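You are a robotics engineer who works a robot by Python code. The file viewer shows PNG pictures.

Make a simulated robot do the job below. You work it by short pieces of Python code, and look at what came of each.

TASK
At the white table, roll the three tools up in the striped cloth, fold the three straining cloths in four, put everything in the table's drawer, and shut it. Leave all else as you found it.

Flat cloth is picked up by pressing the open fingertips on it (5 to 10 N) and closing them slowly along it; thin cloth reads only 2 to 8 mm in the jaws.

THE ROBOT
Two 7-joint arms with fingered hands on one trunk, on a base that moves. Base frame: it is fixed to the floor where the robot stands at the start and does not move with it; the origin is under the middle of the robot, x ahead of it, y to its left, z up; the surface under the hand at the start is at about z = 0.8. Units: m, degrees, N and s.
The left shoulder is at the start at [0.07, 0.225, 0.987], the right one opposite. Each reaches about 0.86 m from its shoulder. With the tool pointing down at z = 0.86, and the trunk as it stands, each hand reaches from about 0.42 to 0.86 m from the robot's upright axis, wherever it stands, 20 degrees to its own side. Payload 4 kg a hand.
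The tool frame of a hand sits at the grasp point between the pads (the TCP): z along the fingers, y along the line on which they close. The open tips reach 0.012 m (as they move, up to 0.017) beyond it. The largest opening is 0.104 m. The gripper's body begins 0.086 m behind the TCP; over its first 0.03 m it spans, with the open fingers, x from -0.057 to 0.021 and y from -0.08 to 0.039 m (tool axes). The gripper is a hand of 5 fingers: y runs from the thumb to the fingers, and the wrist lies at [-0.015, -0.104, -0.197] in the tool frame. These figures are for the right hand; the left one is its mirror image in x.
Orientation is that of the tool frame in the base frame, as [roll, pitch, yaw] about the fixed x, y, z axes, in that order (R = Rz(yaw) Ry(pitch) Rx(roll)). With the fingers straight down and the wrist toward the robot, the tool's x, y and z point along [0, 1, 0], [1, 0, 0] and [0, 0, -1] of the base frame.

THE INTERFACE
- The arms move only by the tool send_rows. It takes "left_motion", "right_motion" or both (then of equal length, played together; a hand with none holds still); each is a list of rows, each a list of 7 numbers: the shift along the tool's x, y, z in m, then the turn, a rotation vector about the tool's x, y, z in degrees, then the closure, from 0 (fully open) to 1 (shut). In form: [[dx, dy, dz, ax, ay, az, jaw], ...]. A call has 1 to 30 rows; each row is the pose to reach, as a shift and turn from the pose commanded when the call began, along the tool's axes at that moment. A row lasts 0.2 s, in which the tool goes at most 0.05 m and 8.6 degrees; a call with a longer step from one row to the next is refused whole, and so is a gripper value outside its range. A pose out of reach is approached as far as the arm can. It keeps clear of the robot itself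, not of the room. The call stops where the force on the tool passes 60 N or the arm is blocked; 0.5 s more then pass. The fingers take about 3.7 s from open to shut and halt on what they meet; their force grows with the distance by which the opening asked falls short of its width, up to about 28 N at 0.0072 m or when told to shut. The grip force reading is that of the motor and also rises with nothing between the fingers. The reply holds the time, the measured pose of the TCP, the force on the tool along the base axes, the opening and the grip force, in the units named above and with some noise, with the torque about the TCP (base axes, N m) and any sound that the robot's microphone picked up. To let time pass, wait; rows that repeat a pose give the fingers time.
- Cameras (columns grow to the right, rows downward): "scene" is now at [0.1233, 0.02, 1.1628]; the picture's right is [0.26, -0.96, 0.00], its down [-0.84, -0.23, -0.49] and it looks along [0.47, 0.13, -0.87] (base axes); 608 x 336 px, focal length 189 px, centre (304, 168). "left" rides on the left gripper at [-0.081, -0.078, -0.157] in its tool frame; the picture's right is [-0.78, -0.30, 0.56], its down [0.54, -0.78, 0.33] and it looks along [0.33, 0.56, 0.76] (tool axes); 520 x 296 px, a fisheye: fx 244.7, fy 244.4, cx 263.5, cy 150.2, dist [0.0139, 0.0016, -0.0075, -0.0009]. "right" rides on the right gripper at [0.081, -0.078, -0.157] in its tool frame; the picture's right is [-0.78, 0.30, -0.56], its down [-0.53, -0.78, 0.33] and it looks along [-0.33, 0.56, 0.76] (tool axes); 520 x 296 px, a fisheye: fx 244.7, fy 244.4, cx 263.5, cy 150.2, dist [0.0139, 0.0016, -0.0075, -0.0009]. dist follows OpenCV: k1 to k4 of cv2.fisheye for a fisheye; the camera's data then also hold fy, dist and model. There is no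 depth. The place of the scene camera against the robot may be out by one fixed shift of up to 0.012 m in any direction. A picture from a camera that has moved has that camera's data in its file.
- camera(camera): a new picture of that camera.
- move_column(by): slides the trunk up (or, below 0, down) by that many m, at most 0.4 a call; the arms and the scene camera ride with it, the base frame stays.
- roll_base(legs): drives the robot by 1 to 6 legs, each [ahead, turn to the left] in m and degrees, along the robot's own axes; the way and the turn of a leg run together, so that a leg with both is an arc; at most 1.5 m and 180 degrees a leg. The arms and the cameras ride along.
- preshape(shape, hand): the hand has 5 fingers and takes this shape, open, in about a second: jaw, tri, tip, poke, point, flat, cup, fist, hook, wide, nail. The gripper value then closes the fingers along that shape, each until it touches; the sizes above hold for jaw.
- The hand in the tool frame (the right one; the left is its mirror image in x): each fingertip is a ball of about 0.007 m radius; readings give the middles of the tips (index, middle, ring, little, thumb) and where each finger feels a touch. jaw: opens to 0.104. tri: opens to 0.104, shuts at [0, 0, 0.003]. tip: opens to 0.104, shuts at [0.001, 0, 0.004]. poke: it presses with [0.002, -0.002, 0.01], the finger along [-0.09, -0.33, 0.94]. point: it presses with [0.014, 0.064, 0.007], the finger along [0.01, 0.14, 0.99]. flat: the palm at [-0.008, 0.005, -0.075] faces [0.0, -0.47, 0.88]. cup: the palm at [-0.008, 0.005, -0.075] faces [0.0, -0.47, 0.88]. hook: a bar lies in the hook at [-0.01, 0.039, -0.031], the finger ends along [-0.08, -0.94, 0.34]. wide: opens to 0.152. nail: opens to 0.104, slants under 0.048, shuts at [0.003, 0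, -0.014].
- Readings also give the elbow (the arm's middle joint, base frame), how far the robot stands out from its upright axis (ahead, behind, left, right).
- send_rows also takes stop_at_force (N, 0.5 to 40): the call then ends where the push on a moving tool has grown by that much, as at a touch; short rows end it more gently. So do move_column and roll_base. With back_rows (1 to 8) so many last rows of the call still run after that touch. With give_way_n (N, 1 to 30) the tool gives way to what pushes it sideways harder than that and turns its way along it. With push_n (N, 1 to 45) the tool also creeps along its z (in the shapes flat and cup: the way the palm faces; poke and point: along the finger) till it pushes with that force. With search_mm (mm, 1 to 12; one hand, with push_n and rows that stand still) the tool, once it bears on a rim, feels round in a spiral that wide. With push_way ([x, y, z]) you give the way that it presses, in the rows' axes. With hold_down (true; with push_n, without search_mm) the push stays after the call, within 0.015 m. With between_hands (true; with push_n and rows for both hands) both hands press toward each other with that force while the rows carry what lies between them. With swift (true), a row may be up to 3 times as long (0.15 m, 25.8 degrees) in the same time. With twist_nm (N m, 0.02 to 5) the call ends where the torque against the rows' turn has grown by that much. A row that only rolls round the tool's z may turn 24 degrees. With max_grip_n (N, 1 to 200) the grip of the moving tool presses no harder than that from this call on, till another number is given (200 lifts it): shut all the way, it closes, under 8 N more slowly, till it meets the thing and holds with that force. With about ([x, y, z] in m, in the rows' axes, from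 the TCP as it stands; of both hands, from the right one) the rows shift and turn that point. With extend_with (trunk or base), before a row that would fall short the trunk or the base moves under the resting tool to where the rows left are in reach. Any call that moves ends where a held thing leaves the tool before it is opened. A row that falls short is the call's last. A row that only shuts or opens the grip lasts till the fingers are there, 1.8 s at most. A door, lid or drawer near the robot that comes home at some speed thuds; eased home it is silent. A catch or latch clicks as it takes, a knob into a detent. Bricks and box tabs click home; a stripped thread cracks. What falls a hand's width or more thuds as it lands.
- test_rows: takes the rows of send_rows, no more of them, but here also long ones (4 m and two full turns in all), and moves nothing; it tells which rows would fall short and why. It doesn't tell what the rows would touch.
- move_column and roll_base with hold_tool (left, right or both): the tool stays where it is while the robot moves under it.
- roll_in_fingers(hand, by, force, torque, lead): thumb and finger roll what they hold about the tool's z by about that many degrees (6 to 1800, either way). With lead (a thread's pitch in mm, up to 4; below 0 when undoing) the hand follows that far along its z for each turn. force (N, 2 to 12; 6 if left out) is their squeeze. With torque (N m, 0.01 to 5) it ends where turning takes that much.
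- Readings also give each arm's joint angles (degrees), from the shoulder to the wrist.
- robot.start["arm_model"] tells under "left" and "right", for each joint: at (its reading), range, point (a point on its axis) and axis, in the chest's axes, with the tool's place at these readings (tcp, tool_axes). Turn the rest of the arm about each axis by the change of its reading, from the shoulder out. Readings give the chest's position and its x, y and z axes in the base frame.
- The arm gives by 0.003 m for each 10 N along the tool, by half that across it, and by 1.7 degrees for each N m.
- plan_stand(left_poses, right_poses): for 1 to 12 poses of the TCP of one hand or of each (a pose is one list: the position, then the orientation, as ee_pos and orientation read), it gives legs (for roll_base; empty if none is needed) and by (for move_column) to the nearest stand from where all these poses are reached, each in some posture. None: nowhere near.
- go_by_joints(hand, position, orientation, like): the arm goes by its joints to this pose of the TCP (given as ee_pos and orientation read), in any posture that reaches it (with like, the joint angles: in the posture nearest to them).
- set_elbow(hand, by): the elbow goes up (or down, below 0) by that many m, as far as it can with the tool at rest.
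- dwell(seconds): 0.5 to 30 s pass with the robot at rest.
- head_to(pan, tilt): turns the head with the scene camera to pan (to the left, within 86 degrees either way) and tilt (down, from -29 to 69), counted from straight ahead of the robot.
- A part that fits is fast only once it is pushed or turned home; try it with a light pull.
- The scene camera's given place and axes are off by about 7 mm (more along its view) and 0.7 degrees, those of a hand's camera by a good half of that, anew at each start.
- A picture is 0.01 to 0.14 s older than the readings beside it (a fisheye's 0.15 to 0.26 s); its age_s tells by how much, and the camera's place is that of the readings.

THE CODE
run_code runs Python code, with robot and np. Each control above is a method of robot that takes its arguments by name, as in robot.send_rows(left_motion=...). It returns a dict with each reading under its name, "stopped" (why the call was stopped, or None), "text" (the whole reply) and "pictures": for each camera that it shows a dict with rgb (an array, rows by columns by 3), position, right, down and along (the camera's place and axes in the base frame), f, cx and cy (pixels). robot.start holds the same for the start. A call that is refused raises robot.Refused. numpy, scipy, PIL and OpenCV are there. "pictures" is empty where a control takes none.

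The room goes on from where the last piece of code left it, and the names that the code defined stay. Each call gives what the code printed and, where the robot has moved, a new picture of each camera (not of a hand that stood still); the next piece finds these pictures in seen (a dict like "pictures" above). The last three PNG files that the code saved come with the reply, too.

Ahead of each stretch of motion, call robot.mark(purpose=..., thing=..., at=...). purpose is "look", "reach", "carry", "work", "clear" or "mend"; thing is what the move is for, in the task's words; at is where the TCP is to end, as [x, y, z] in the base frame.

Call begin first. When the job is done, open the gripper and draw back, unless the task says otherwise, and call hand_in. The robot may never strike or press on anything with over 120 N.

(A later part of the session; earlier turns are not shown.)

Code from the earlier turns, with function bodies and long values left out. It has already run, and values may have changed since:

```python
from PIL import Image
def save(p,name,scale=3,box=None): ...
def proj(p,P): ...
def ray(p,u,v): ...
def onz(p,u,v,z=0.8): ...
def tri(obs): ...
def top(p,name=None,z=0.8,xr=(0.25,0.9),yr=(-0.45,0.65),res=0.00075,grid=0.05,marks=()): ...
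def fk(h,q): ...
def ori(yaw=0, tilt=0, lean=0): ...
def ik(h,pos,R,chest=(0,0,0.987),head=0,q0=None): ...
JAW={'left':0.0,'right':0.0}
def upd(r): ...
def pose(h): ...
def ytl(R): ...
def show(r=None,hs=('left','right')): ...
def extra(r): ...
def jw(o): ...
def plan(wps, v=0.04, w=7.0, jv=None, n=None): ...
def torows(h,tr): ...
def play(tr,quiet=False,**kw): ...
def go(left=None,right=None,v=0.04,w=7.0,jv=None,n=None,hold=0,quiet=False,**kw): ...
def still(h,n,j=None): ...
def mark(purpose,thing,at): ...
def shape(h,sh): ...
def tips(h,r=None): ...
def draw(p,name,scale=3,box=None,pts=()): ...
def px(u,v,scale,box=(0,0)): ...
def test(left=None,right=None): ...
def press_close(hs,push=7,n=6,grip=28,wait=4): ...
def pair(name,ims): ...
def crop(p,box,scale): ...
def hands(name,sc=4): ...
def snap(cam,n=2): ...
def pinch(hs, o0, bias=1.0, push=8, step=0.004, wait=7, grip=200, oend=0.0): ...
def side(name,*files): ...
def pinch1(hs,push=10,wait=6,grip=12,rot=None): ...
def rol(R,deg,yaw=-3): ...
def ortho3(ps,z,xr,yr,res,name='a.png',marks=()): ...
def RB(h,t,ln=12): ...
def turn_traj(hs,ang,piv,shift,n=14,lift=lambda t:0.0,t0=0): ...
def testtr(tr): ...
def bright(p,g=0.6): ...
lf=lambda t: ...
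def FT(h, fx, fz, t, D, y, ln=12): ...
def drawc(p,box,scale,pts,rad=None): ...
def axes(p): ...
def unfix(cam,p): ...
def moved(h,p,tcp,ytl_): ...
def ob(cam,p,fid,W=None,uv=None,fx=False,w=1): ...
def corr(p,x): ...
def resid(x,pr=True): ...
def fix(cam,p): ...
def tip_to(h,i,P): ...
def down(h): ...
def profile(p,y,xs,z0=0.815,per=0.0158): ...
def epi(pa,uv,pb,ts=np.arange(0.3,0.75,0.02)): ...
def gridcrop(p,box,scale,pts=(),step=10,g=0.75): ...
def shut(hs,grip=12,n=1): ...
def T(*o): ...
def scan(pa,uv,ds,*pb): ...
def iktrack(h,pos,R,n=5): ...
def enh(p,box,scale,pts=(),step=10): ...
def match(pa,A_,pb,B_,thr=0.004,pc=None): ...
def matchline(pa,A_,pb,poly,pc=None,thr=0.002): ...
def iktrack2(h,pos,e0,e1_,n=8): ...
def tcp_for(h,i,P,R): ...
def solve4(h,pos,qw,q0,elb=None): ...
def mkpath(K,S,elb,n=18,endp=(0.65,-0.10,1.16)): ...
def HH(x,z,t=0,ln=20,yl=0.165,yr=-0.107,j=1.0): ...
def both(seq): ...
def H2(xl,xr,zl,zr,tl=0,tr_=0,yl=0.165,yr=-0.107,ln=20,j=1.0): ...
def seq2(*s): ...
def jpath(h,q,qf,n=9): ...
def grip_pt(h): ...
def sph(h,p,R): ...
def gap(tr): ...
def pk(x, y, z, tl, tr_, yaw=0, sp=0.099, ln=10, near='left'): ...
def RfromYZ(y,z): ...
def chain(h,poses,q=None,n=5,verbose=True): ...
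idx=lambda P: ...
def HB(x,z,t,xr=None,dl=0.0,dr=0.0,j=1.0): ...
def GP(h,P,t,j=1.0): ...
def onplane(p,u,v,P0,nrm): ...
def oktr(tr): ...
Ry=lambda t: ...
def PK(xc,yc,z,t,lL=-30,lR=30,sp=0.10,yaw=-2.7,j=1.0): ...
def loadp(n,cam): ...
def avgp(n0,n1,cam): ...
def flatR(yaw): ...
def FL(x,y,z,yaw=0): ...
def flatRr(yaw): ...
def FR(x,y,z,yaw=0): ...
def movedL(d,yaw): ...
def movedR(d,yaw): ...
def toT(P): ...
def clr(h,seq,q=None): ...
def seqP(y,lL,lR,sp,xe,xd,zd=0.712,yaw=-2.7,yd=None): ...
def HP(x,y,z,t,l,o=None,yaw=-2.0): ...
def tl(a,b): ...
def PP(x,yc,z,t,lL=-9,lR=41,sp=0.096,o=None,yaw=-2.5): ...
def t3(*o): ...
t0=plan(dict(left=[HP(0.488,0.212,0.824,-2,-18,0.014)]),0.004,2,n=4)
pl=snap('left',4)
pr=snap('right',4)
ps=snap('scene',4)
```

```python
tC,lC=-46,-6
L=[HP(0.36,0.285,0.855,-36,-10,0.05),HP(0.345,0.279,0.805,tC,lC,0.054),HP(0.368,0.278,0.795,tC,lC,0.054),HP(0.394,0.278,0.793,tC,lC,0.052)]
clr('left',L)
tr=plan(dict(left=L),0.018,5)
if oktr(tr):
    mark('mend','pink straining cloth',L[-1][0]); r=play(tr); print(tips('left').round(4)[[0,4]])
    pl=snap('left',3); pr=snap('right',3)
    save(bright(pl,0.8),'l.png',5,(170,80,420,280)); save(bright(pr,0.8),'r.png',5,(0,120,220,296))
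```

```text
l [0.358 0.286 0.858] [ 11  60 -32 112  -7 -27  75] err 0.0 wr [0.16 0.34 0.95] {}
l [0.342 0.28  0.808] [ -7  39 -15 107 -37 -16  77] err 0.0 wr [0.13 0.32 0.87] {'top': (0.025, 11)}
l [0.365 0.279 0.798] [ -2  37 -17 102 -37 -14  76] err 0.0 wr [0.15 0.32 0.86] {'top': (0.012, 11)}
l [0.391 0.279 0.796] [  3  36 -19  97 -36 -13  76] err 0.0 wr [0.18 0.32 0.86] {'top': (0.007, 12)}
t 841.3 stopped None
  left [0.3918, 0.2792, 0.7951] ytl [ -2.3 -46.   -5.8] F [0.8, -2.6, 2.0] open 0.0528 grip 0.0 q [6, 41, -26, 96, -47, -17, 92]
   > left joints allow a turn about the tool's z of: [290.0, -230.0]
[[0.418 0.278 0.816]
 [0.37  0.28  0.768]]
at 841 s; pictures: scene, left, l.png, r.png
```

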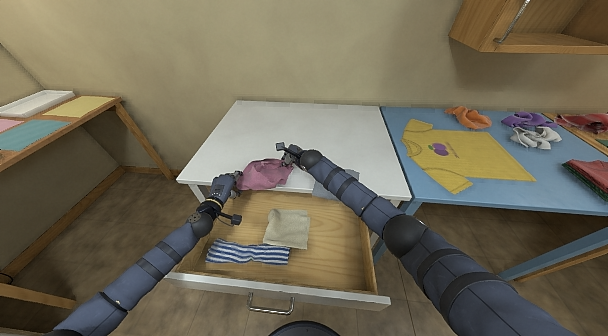

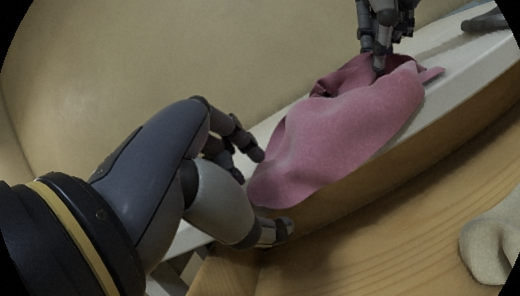

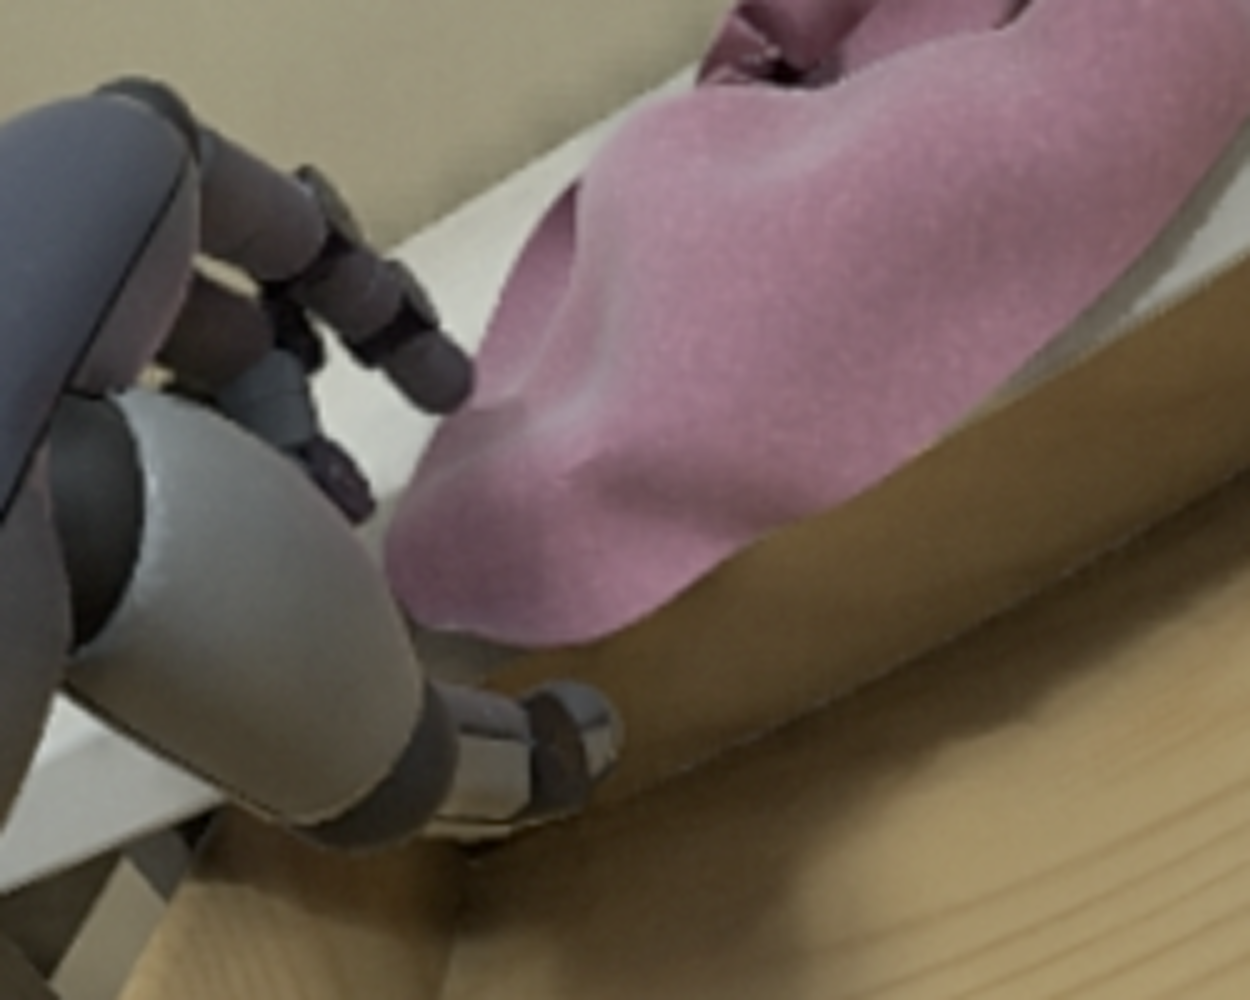

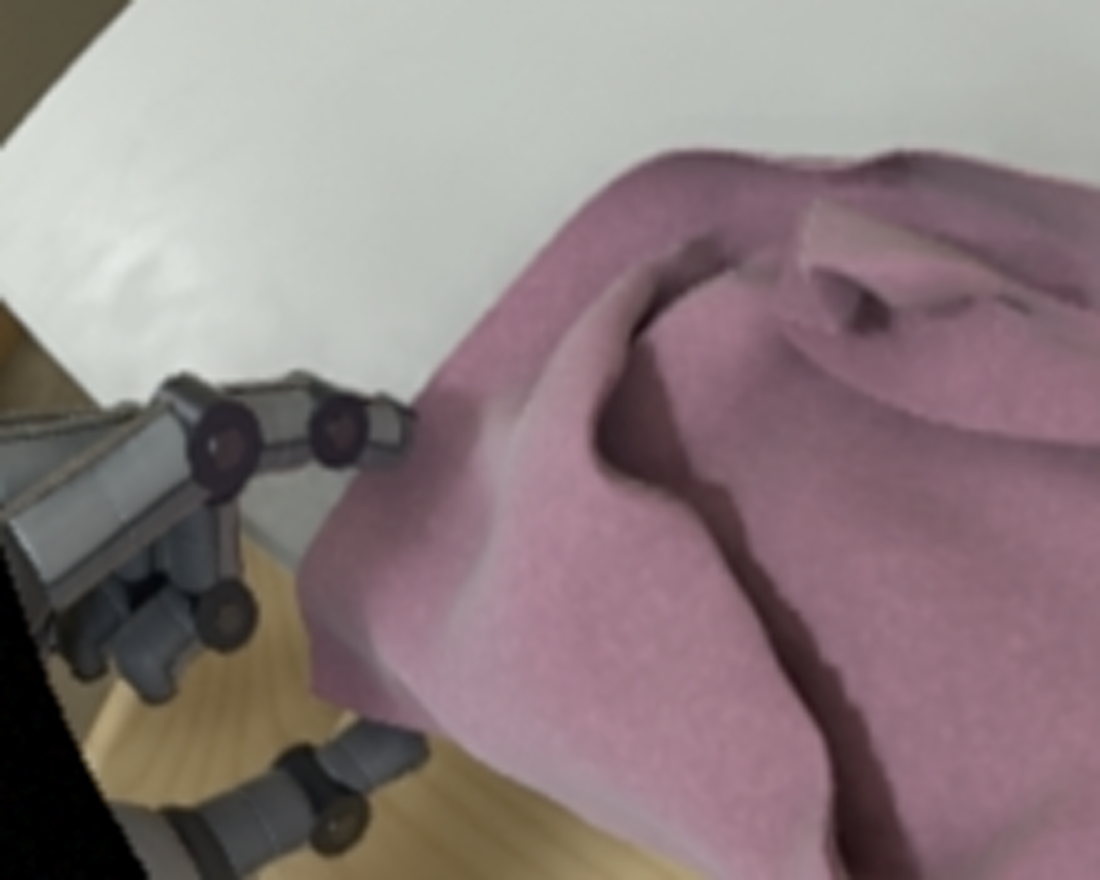

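```python
L=[HP(0.393,0.276,0.787,tC,lC,0.048),HP(0.388,0.275,0.793,tC,lC,0.030),HP(0.383,0.275,0.800,tC,lC,0.017),HP(0.380,0.275,0.810,tC,lC,0.012)]
r=go(left=L,v=0.004,jv=0.05,stop_at_force=12); print(tips('left').round(4)[[0,4]])
if not r['stopped']: r=shut(['left'],12,2); JAW['left']=1.0
pl=snap('left',3); pr=snap('right',3)
save(bright(pl,0.8),'l.png',5,(170,80,420,280)); save(bright(pr,0.8),'r.png',5,(0,120,220,296))
```

```text
t 844.4 stopped None
  left [0.3766, 0.2749, 0.8125] ytl [ -1.6 -45.9  -6.5] F [2.0, 1.4, -0.7] open 0.0112 grip 3.5 q [4, 44, -26, 102, -43, -20, 90]
   > left joints allow a turn about the tool's z of: [290.0, -150.0]
[[0.383 0.273 0.817]
 [0.372 0.274 0.807]]
t 845.5 stopped None
  left [0.3766, 0.275, 0.8125] ytl [ -1.6 -45.9  -6.5] F [1.9, 1.5, -0.7] open 0.0063 grip 11.7 q [4, 44, -26, 102, -43, -20, 90]
   > left joints allow a turn about the tool's z of: [290.0, -150.0]
left [-0.002  0.006  0.004] [-0.001 -0.006  0.002] 0.012
at 847 s; pictures: scene, left, l.png, r.png
```

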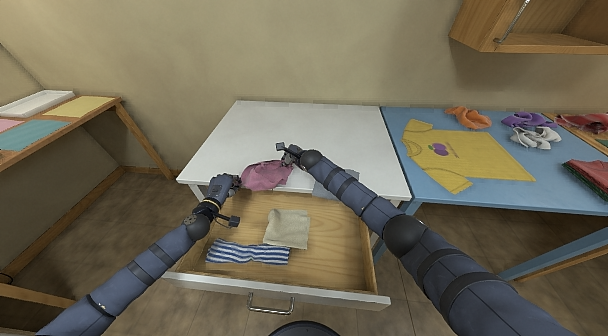

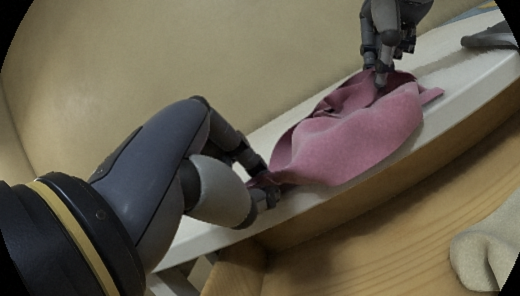

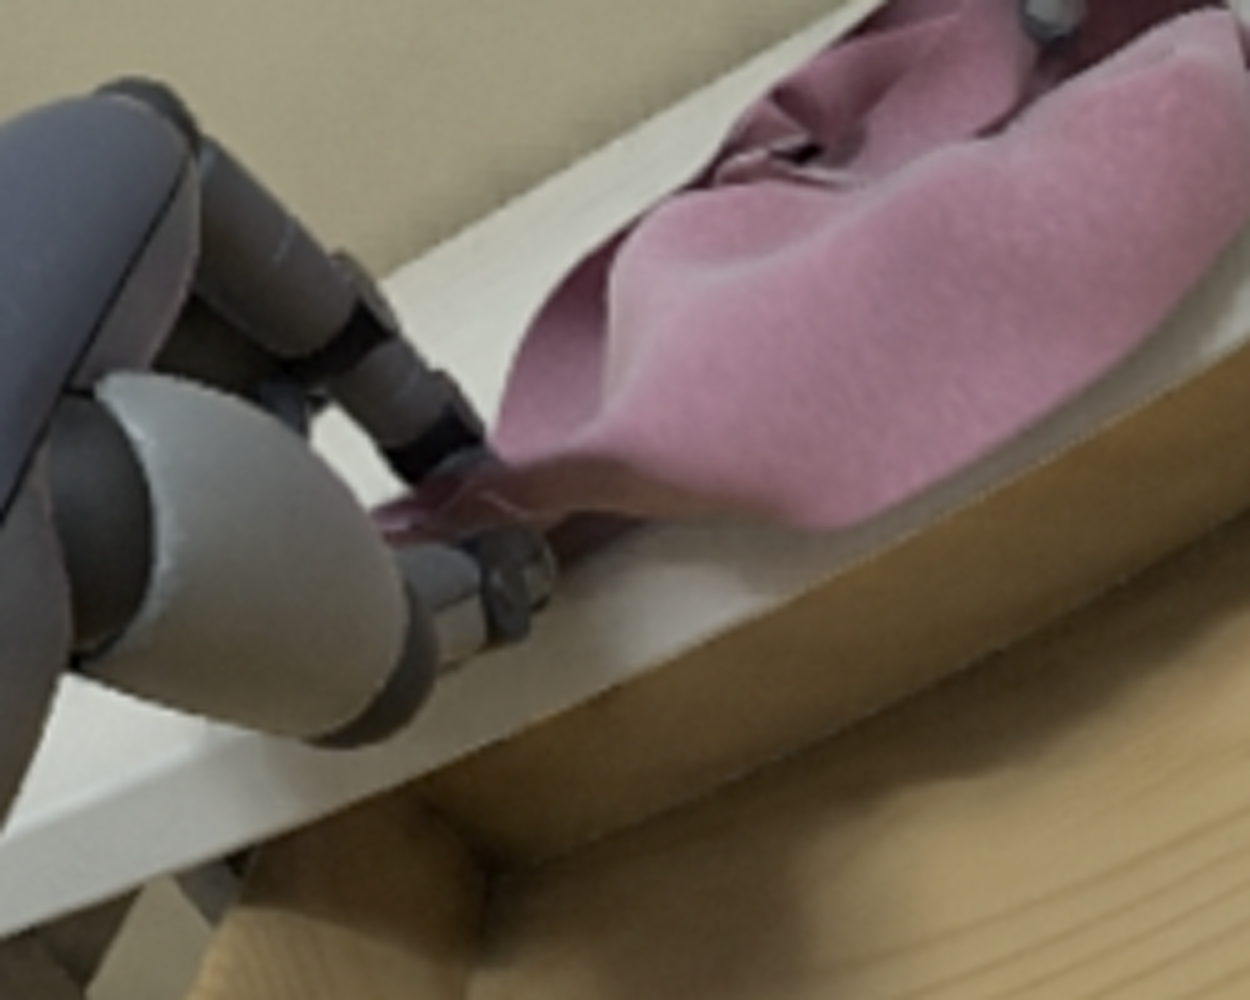

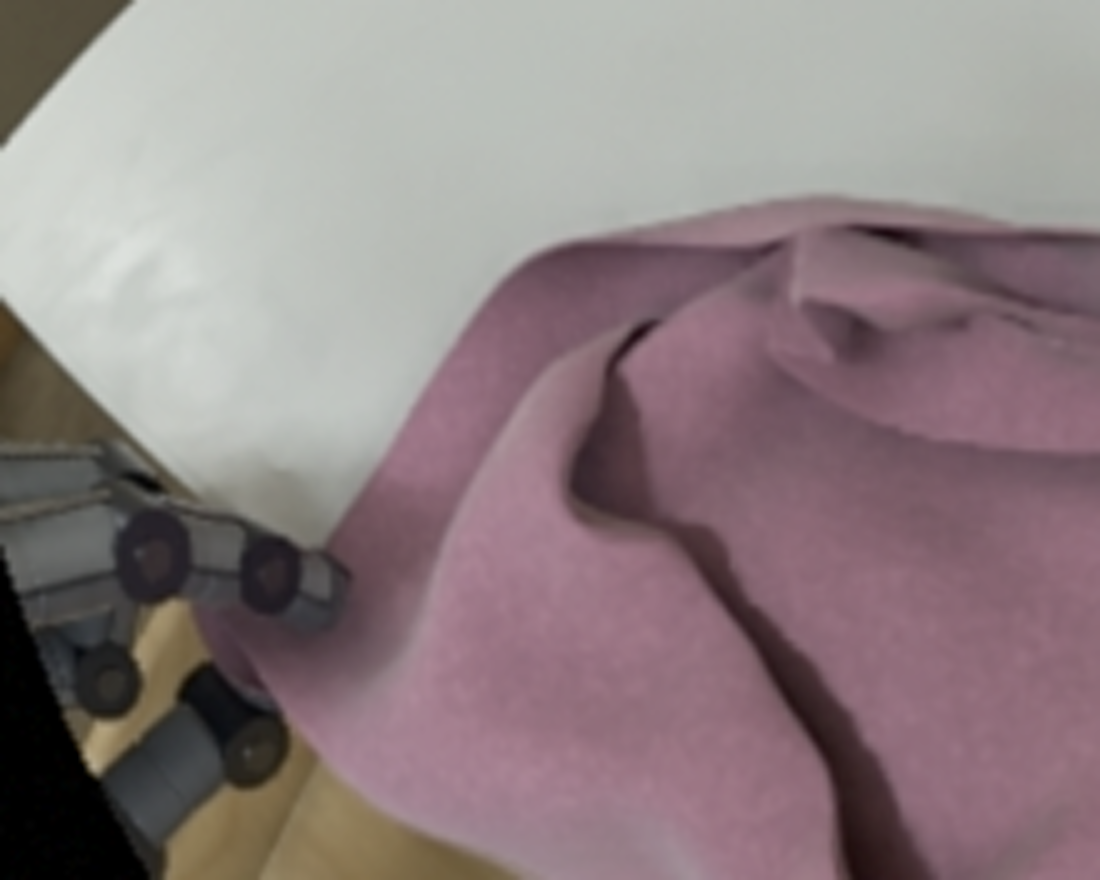

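```python
t0=plan(dict(right=[HP(0.491,0.127,0.822,-8,35,0.018)]),0.004,2,n=3); t0['right']=[(p,R,jw(.018)) for p,R,j in t0['right']]
Rr=[HP(0.526,0.127,0.821,-10,33,0.018),HP(0.532,0.120,0.845,-12,32,0.02),HP(0.49,0.085,0.885,-14,30,0.024)]
clr('right',Rr)
mark('mend','pink straining cloth',Rr[-1][0])
r=play(t0,quiet=True)
tr=plan(dict(right=Rr),0.014,4)
if oktr(tr): r=play(tr)
pl=snap('left',3); pr=snap('right',4); ps=snap('scene',4)
save(bright(pl,0.8),'l.png',4,(200,20,500,240)); save(bright(pr,0.8),'r.png',4.5,(30,100,310,296))
ortho3([ps,pr],0.81,(0.31,0.57),(0.04,0.33),0.00045,'a.png')
```

```text
r [0.525 0.125 0.824] [ 60  -8 -57  36  31 -30  56] err 0.0 wr [0.39 0.01 0.96] {'top': (0.012, 12)}
r [0.531 0.118 0.848] [ 61  -6 -57  41  28 -32  58] err 0.0 wr [0.39 0.01 0.98] {}
r [0.489 0.083 0.888] [ 56   6 -56  69  21 -47  65] err 0.0 wr [ 0.34 -0.02  1.02] {}
t 850.7 stopped None
  right [0.4901, 0.0825, 0.889] ytl [ -1.9 -13.7  29.8] F [0.8, 0.7, 0.6] open 0.0238 grip 0.1 q [69, 11, -79, 69, 28, -41, 84]
   > right joints allow a turn about the tool's z of: [80.0, -80.0]
at 851 s; pictures: scene, right, l.png, r.png, a.png
```

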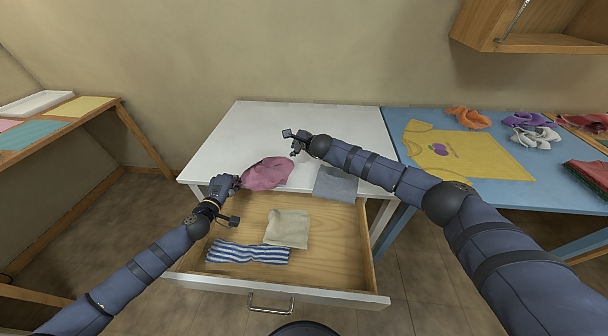

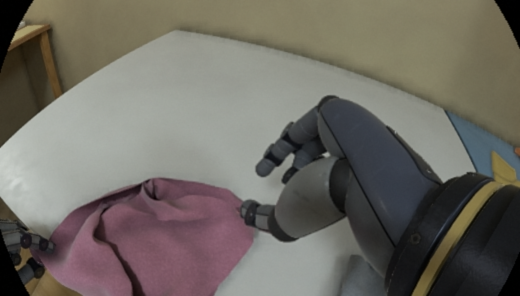

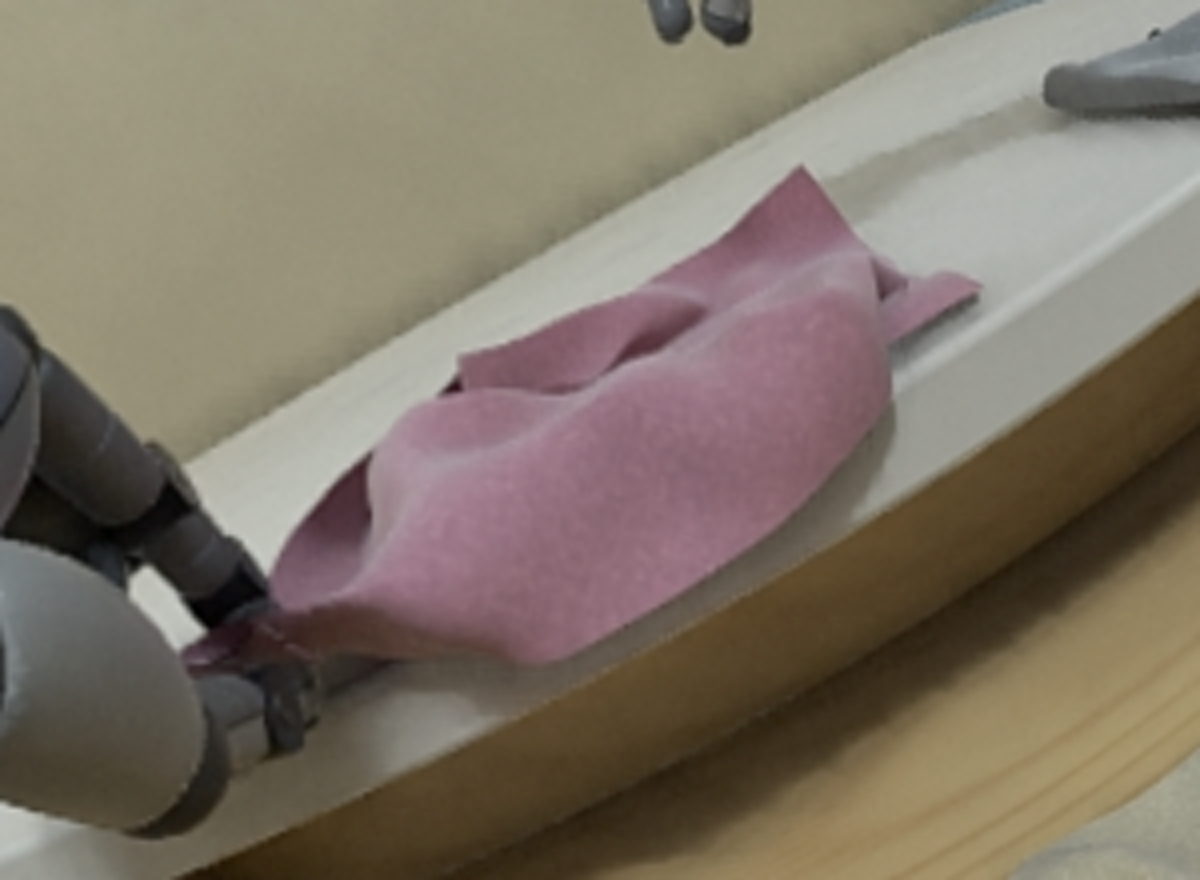

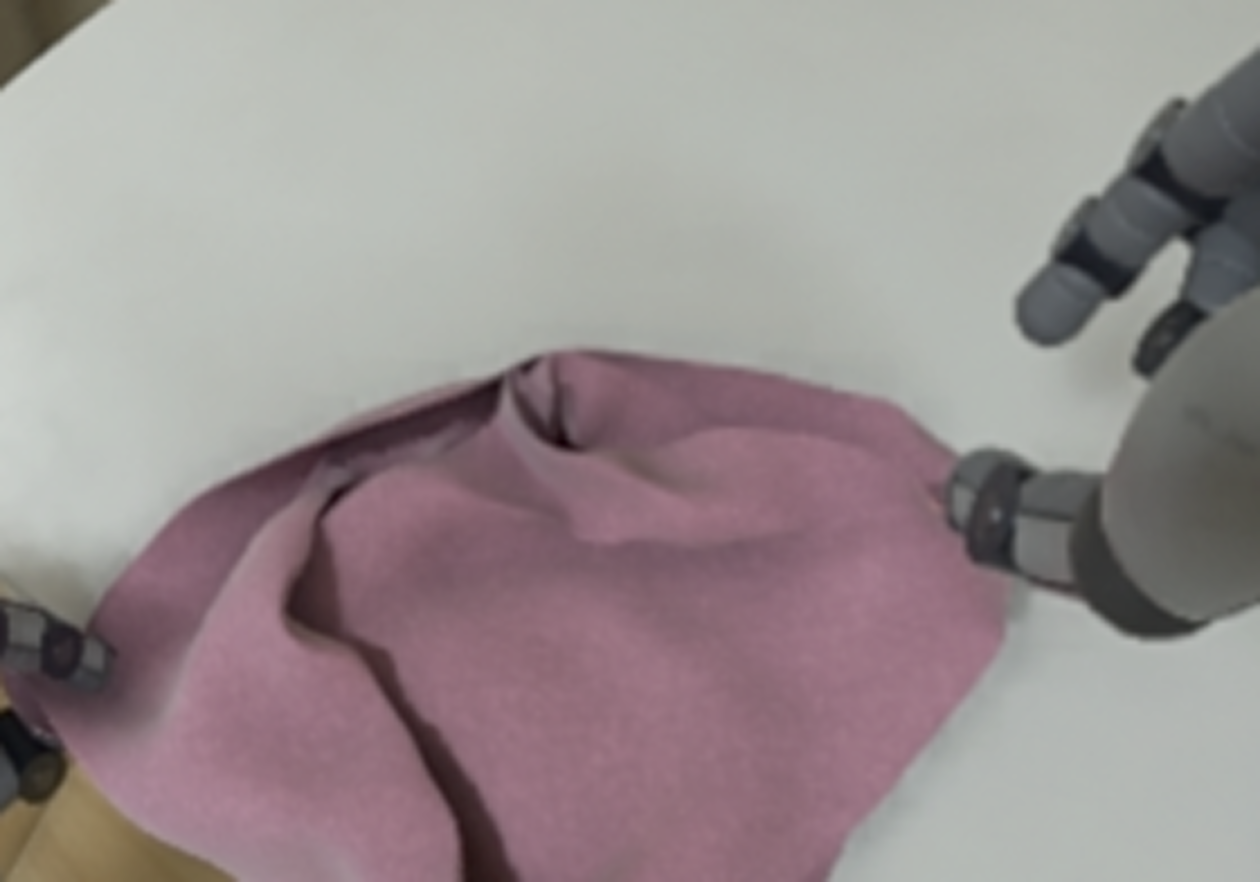

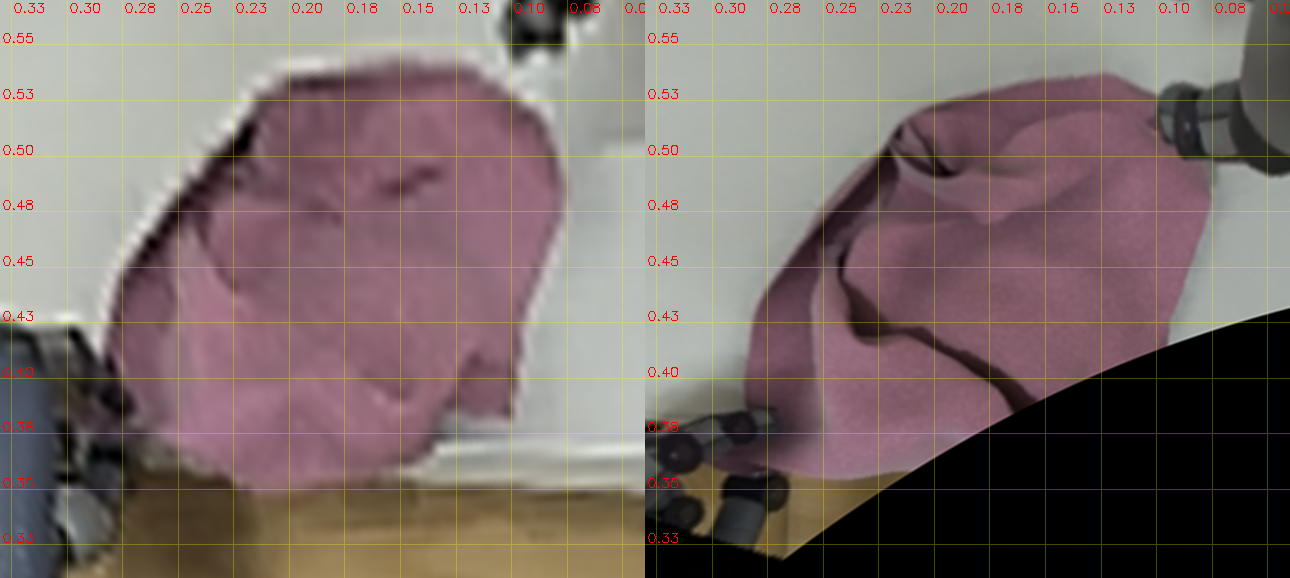

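```python
L=[HP(0.385,0.268,0.848,-36,-6),HP(0.41,0.232,0.885,-24,-5),HP(0.448,0.185,0.892,-14,-2),HP(0.485,0.142,0.866,-8,0)]
Rr=[HP(0.46,0.04,0.895,-15,30,0.03),HP(0.42,0.0,0.895,-17,30,0.04),HP(0.39,-0.02,0.89,-19,30,0.05),HP(0.38,-0.025,0.885,-20,30,0.055)]
clr('left',L+[HP(0.508,0.120,0.828,-6,2)]); clr('right',Rr)
tr=plan(dict(left=L,right=Rr),0.018,5); print(gap(tr).min())
if oktr(tr):
    mark('mend','pink straining cloth',L[-1][0]); r=play(tr)
    pl=snap('left',3); pr=snap('right',4); ps=snap('scene',4)
    save(bright(pl,0.8),'l.png',2.6); save(bright(pr,0.8),'r.png',4.5,(0,60,300,280))
    ortho3([ps,pl],0.81,(0.31,0.57),(0.04,0.33),0.00045,'a.png')
```

```text
l [0.383 0.268 0.851] [ 22  57 -44 109 -11 -34  78] err 0.0 wr [0.19 0.31 0.95] {}
l [0.408 0.232 0.889] [ 43  53 -53 108  18 -50  60] err 0.0 wr [0.23 0.27 1.02] {}
l [0.447 0.185 0.896] [ 55  40 -57  96  29 -63  50] err 0.0 wr [0.3  0.21 1.06] {}
l [0.484 0.142 0.87 ] [ 60  27 -60  79  30 -65  46] err 0.0 wr [0.35 0.16 1.05] {}
l [0.508 0.12  0.832] [ 61  19 -63  66  29 -61  44] err 0.0 wr [0.38 0.13 1.02] {'top': (0.021, 12)}
r [0.459 0.038 0.898] [ 67  21 -78  84  25 -45  87] err 0.0 wr [ 0.31 -0.07  1.03] {}
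r [ 0.419 -0.002  0.898] [ 63  31 -77  97  19 -48  91] err 0.0 wr [ 0.27 -0.11  1.02] {}
r [ 0.389 -0.022  0.893] [ 59  36 -77 106  13 -49  94] err 0.0 wr [ 0.23 -0.13  1.01] {}
r [ 0.379 -0.027  0.888] [ 57  38 -76 108  10 -49  95] err 0.0 wr [ 0.22 -0.13  1.01] {}
0.073
t 854.2 stopped None
  left [0.4844, 0.142, 0.869] ytl [-2.2 -7.9  0.5] F [-0.7, -0.1, 2.4] open 0.004 grip 12.2 q [61, 27, -62, 79, 31, -65, 47]
  right [0.3791, -0.0265, 0.8879] ytl [ -1.9 -19.9  30.2] F [0.6, -0.1, 0.7] open 0.0535 grip 0.1 q [57, 38, -76, 108, 10, -49, 95]
   > left joints allow a turn about the tool's z of: [90.0, -100.0]
   > right joints allow a turn about the tool's z of: [130.0, -340.0]
at 854 s; pictures: scene, right, left, l.png, r.png, a.png
```

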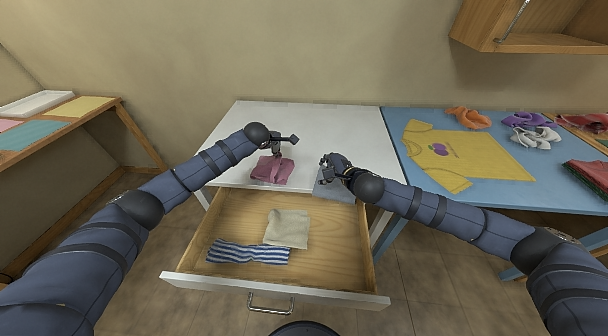

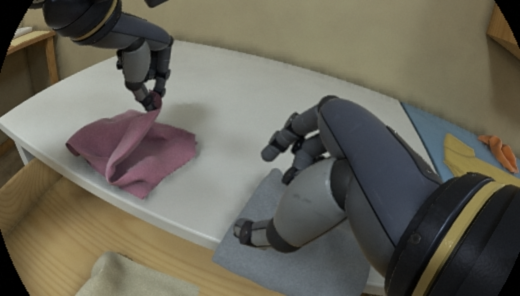

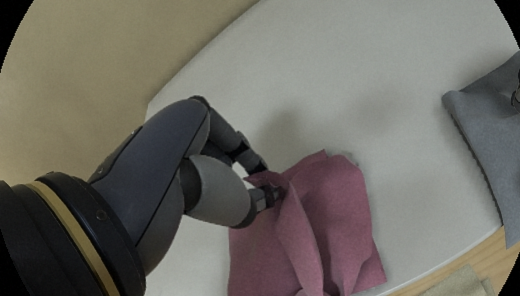

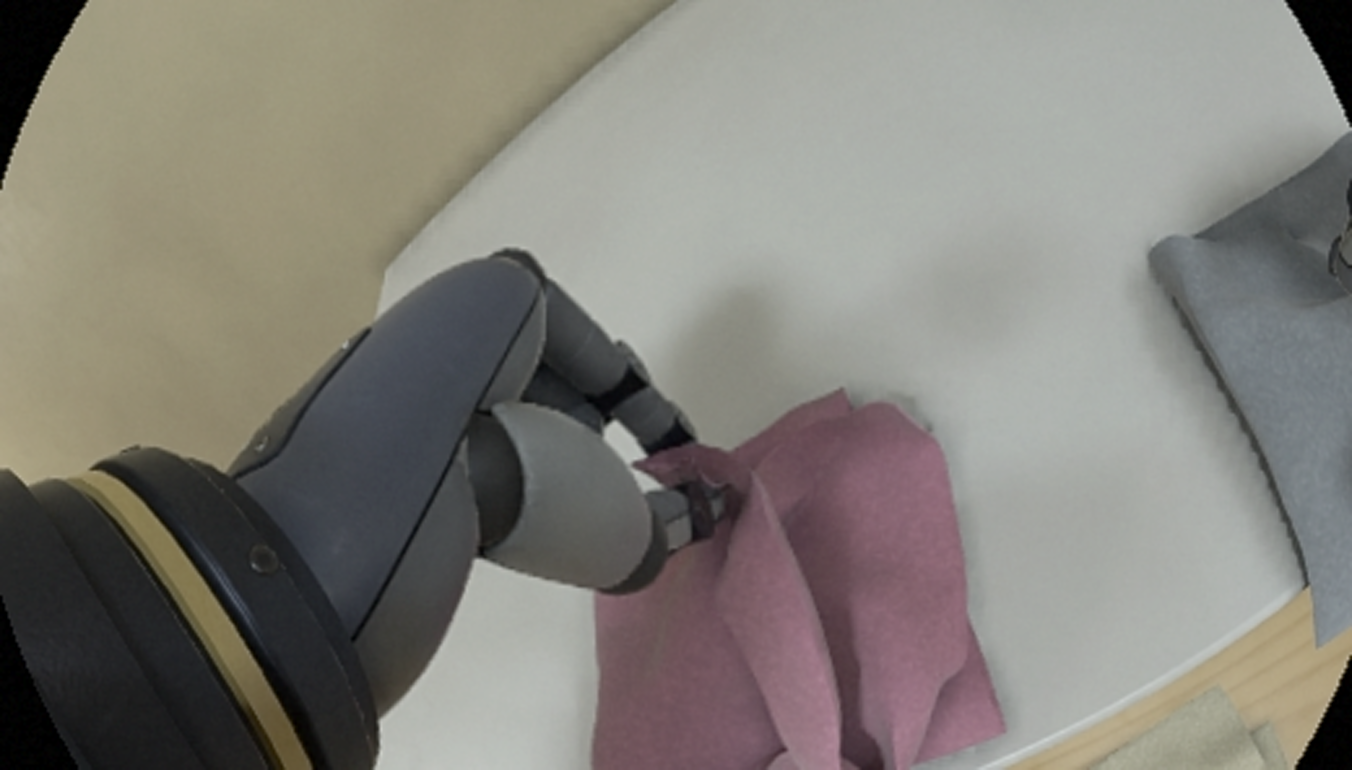

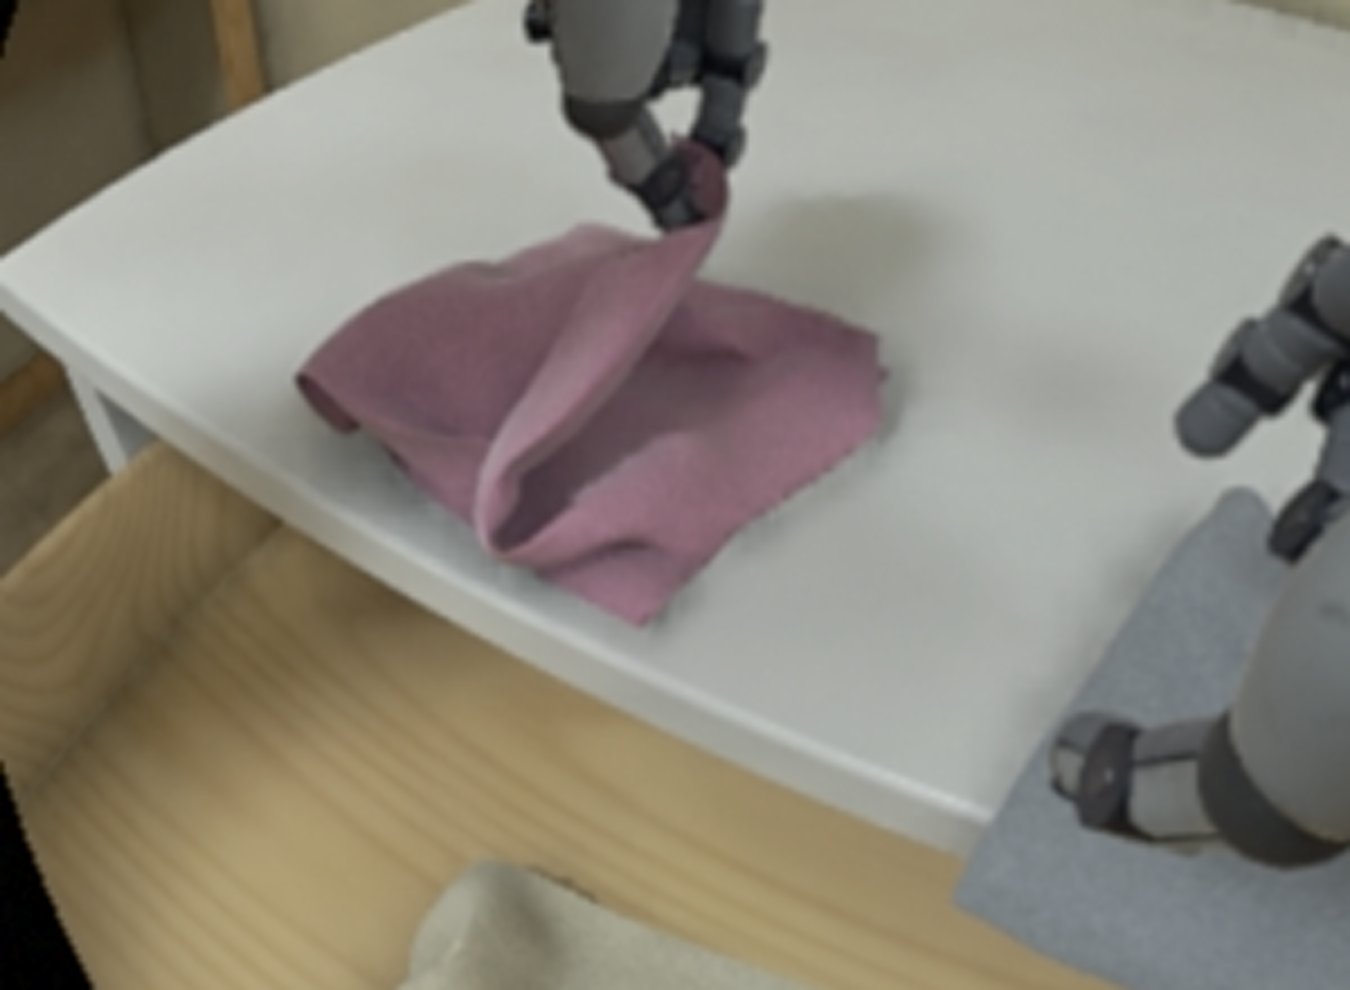

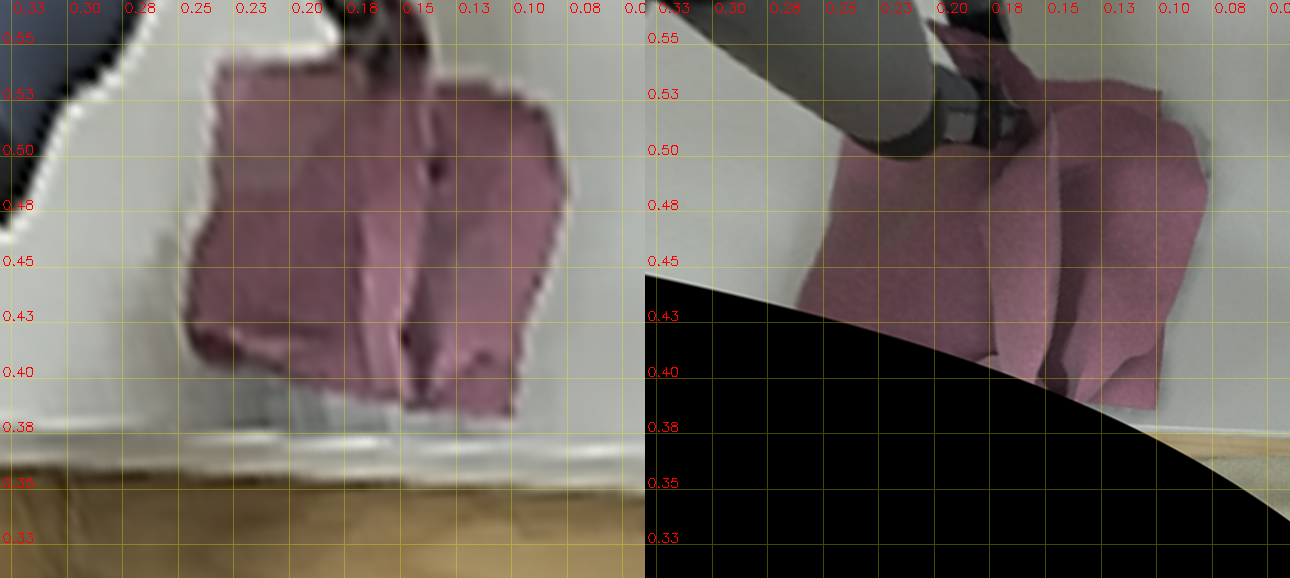

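```python
L=[HP(0.497,0.124,0.846,-5,10,None,-22),HP(0.503,0.112,0.826,-2,20,None,-42)]
pR,RR=pose('right'); clr('left',L)
tr=plan(dict(left=L),0.012,5); print(gap(dict(left=tr['left'],right=[(pR,RR,0)]*len(tr['left']))).min())
if oktr(tr):
    mark('mend','pink straining cloth',L[-1][0]); r=play(tr)
    pl=snap('left',3); pr=snap('right',4); ps=snap('scene',4)
    save(bright(pl,0.8),'l.png',2.6); save(bright(pr,0.8),'r.png',7,(50,80,230,220))
    ortho3([ps,pl],0.81,(0.31,0.57),(0.04,0.33),0.00045,'a.png')
```

```text
l [0.496 0.123 0.85 ] [ 64  24 -67  71  39 -57  23] err 0.0 wr [0.38 0.15 1.04] {}
l [0.502 0.111 0.83 ] [ 66  23 -72  67  46 -49   0] err 0.0 wr [0.38 0.15 1.02] {'top': (0.019, 11)}
0.069
t 856.8 stopped None
  left [0.5024, 0.1106, 0.8303] ytl [-41.9  -2.5  19.7] F [2.5, -0.2, 1.2] open 0.004 grip 12.2 q [65, 23, -71, 67, 46, -49, 0]
   > left joints allow a turn about the tool's z of: [50.0, -90.0]
at 857 s; pictures: scene, left, l.png, r.png, a.png
```

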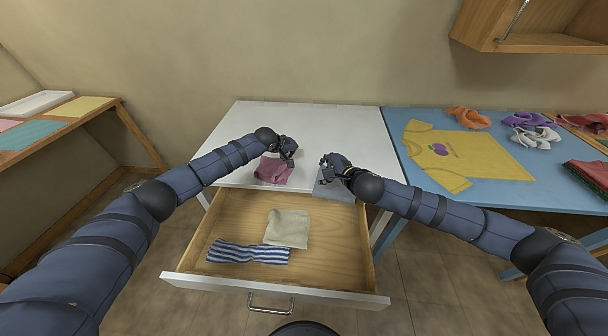

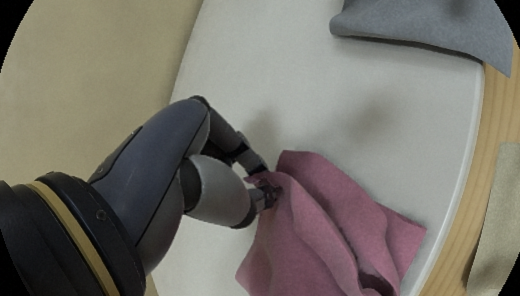

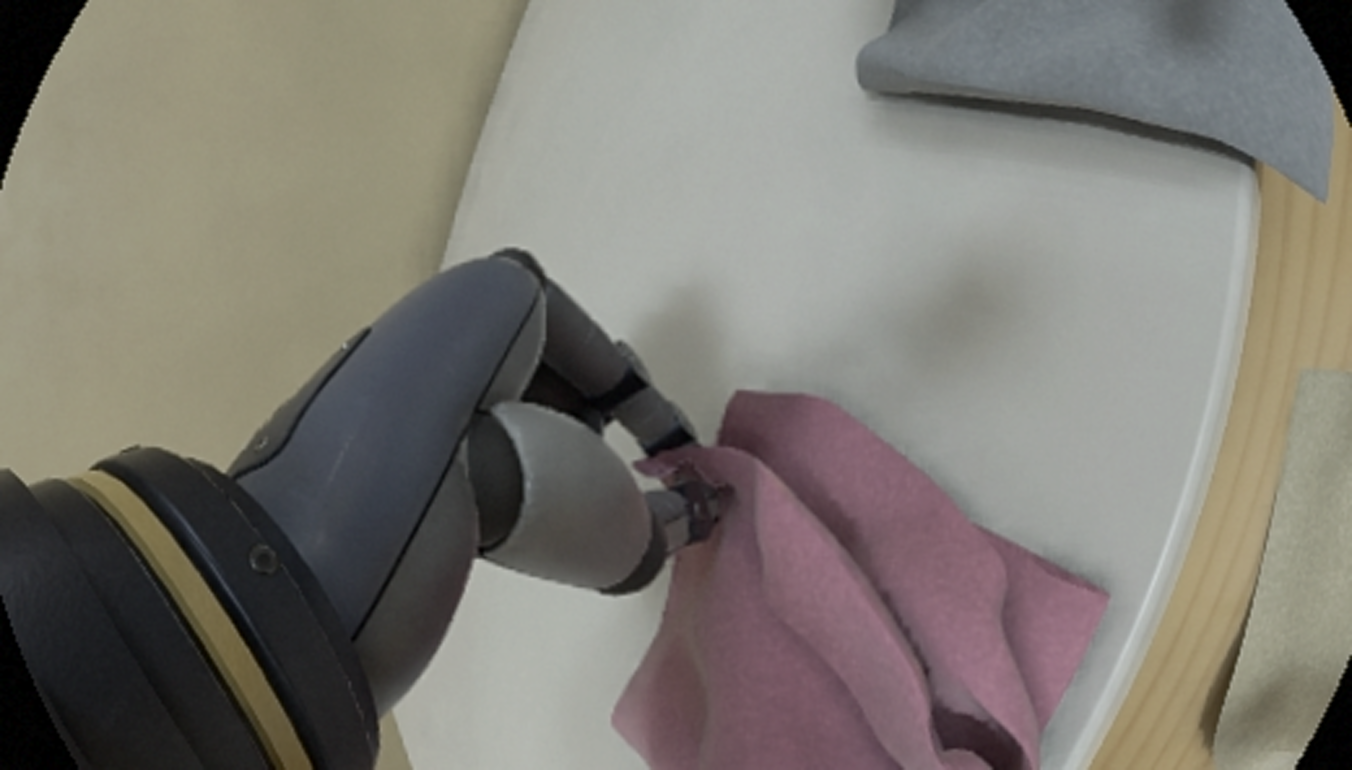

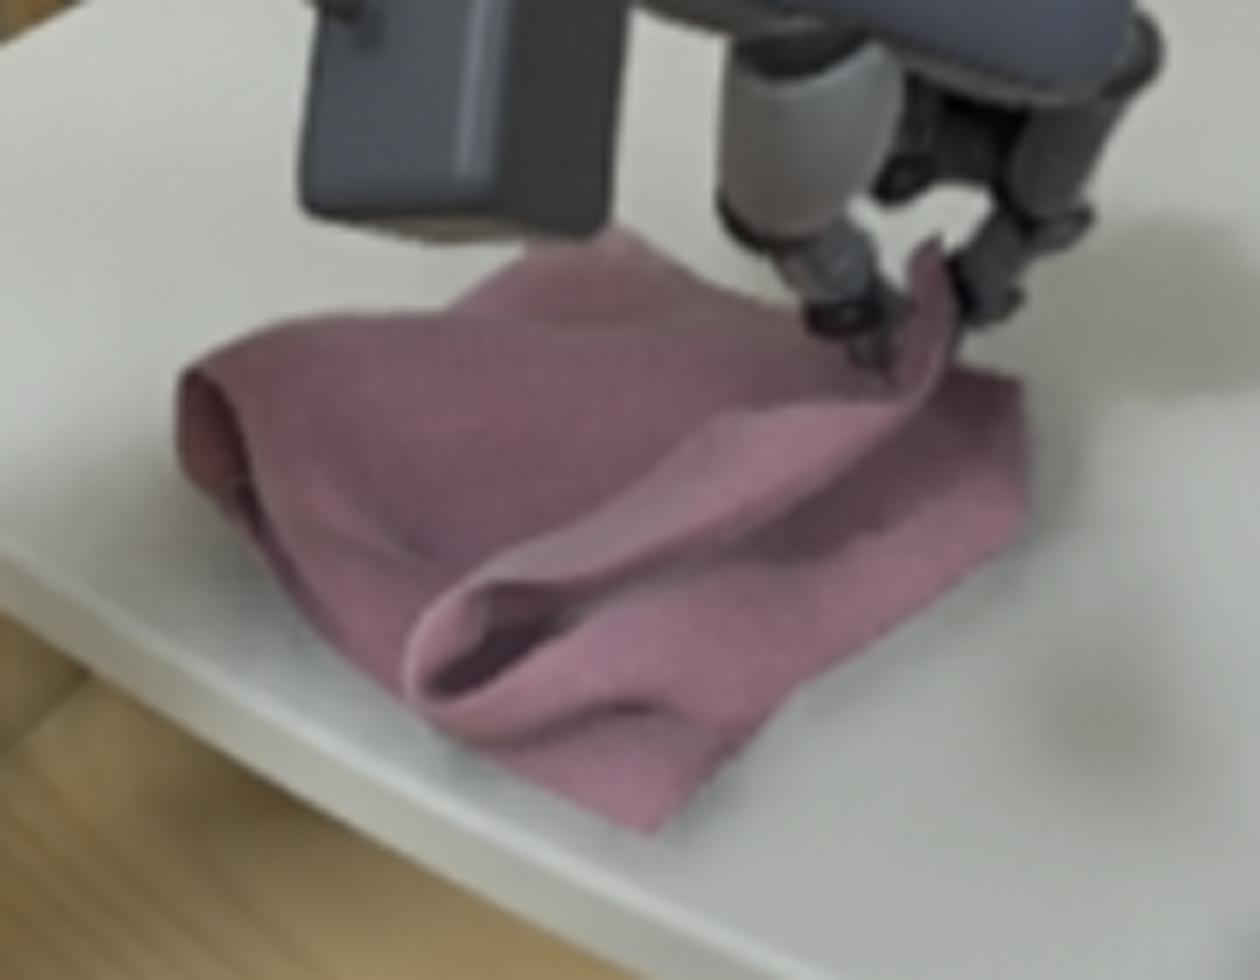

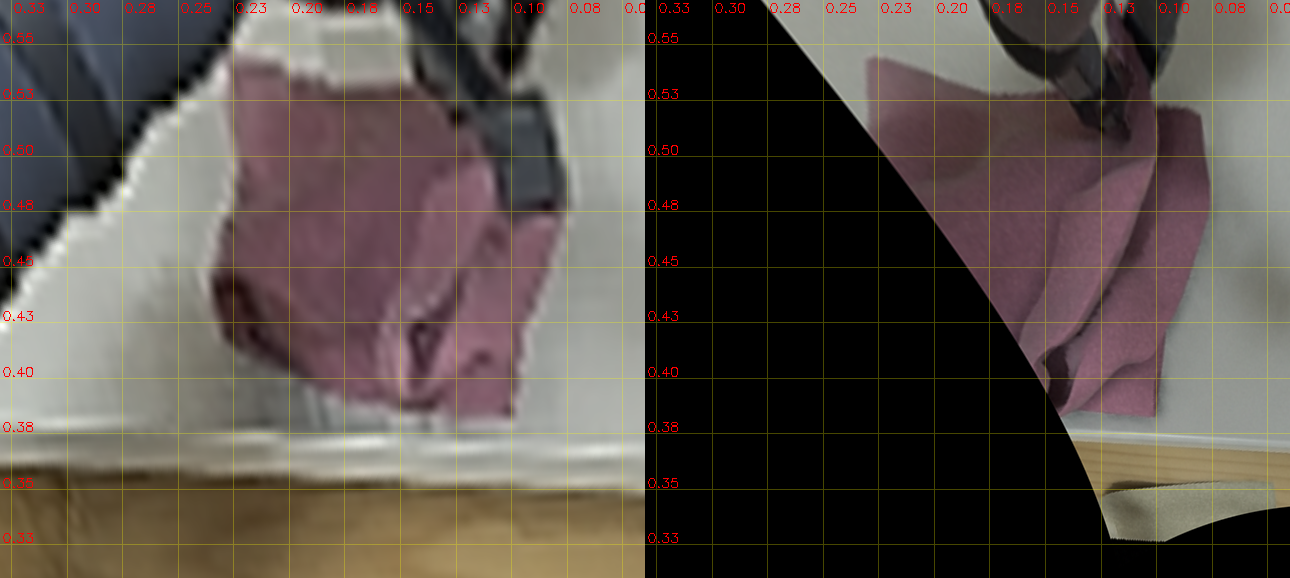

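```python
a=HP(0.496,0.118,0.822,-2,20,None,-42)
r=go(left=[a],v=0.006,quiet=True)
t0=plan(dict(left=[HP(0.501,0.113,0.822,-2,20,0.018,-42)]),0.004,2,n=3); t0['left']=[(p,R,jw(.018)) for p,R,j in t0['left']]
r=play(t0,quiet=True)
L=[HP(0.526,0.090,0.824,-4,20,0.018,-42),HP(0.528,0.092,0.858,-6,14,0.022,-36),HP(0.47,0.19,0.895,-14,-8,0.04,-15),HP(0.40,0.265,0.885,-20,-25,0.06,-4)]
tr=plan(dict(left=L),0.025,6)
if oktr(tr): r=play(tr)
pl=snap('left',4); pr=snap('right',4); ps=snap('scene',4)
save(bright(pl,0.8),'l.png',6,(270,70,470,240)); save(bright(pr,0.8),'r.png',7,(50,80,230,220))
ortho3([ps,pl,pr],0.81,(0.33,0.57),(0.04,0.30),0.0005,'a.png')
```

```text
t 862.4 stopped None
  left [0.3999, 0.2672, 0.8884] ytl [ -4.3 -19.9 -25.1] F [4.3, 1.2, 1.3] open 0.0601 grip 0.0 q [39, 61, -48, 98, 64, -26, 30]
   > left joints allow a turn about the tool's z of: [0.0, -160.0]
at 862 s; pictures: scene, left, l.png, r.png, a.png
```

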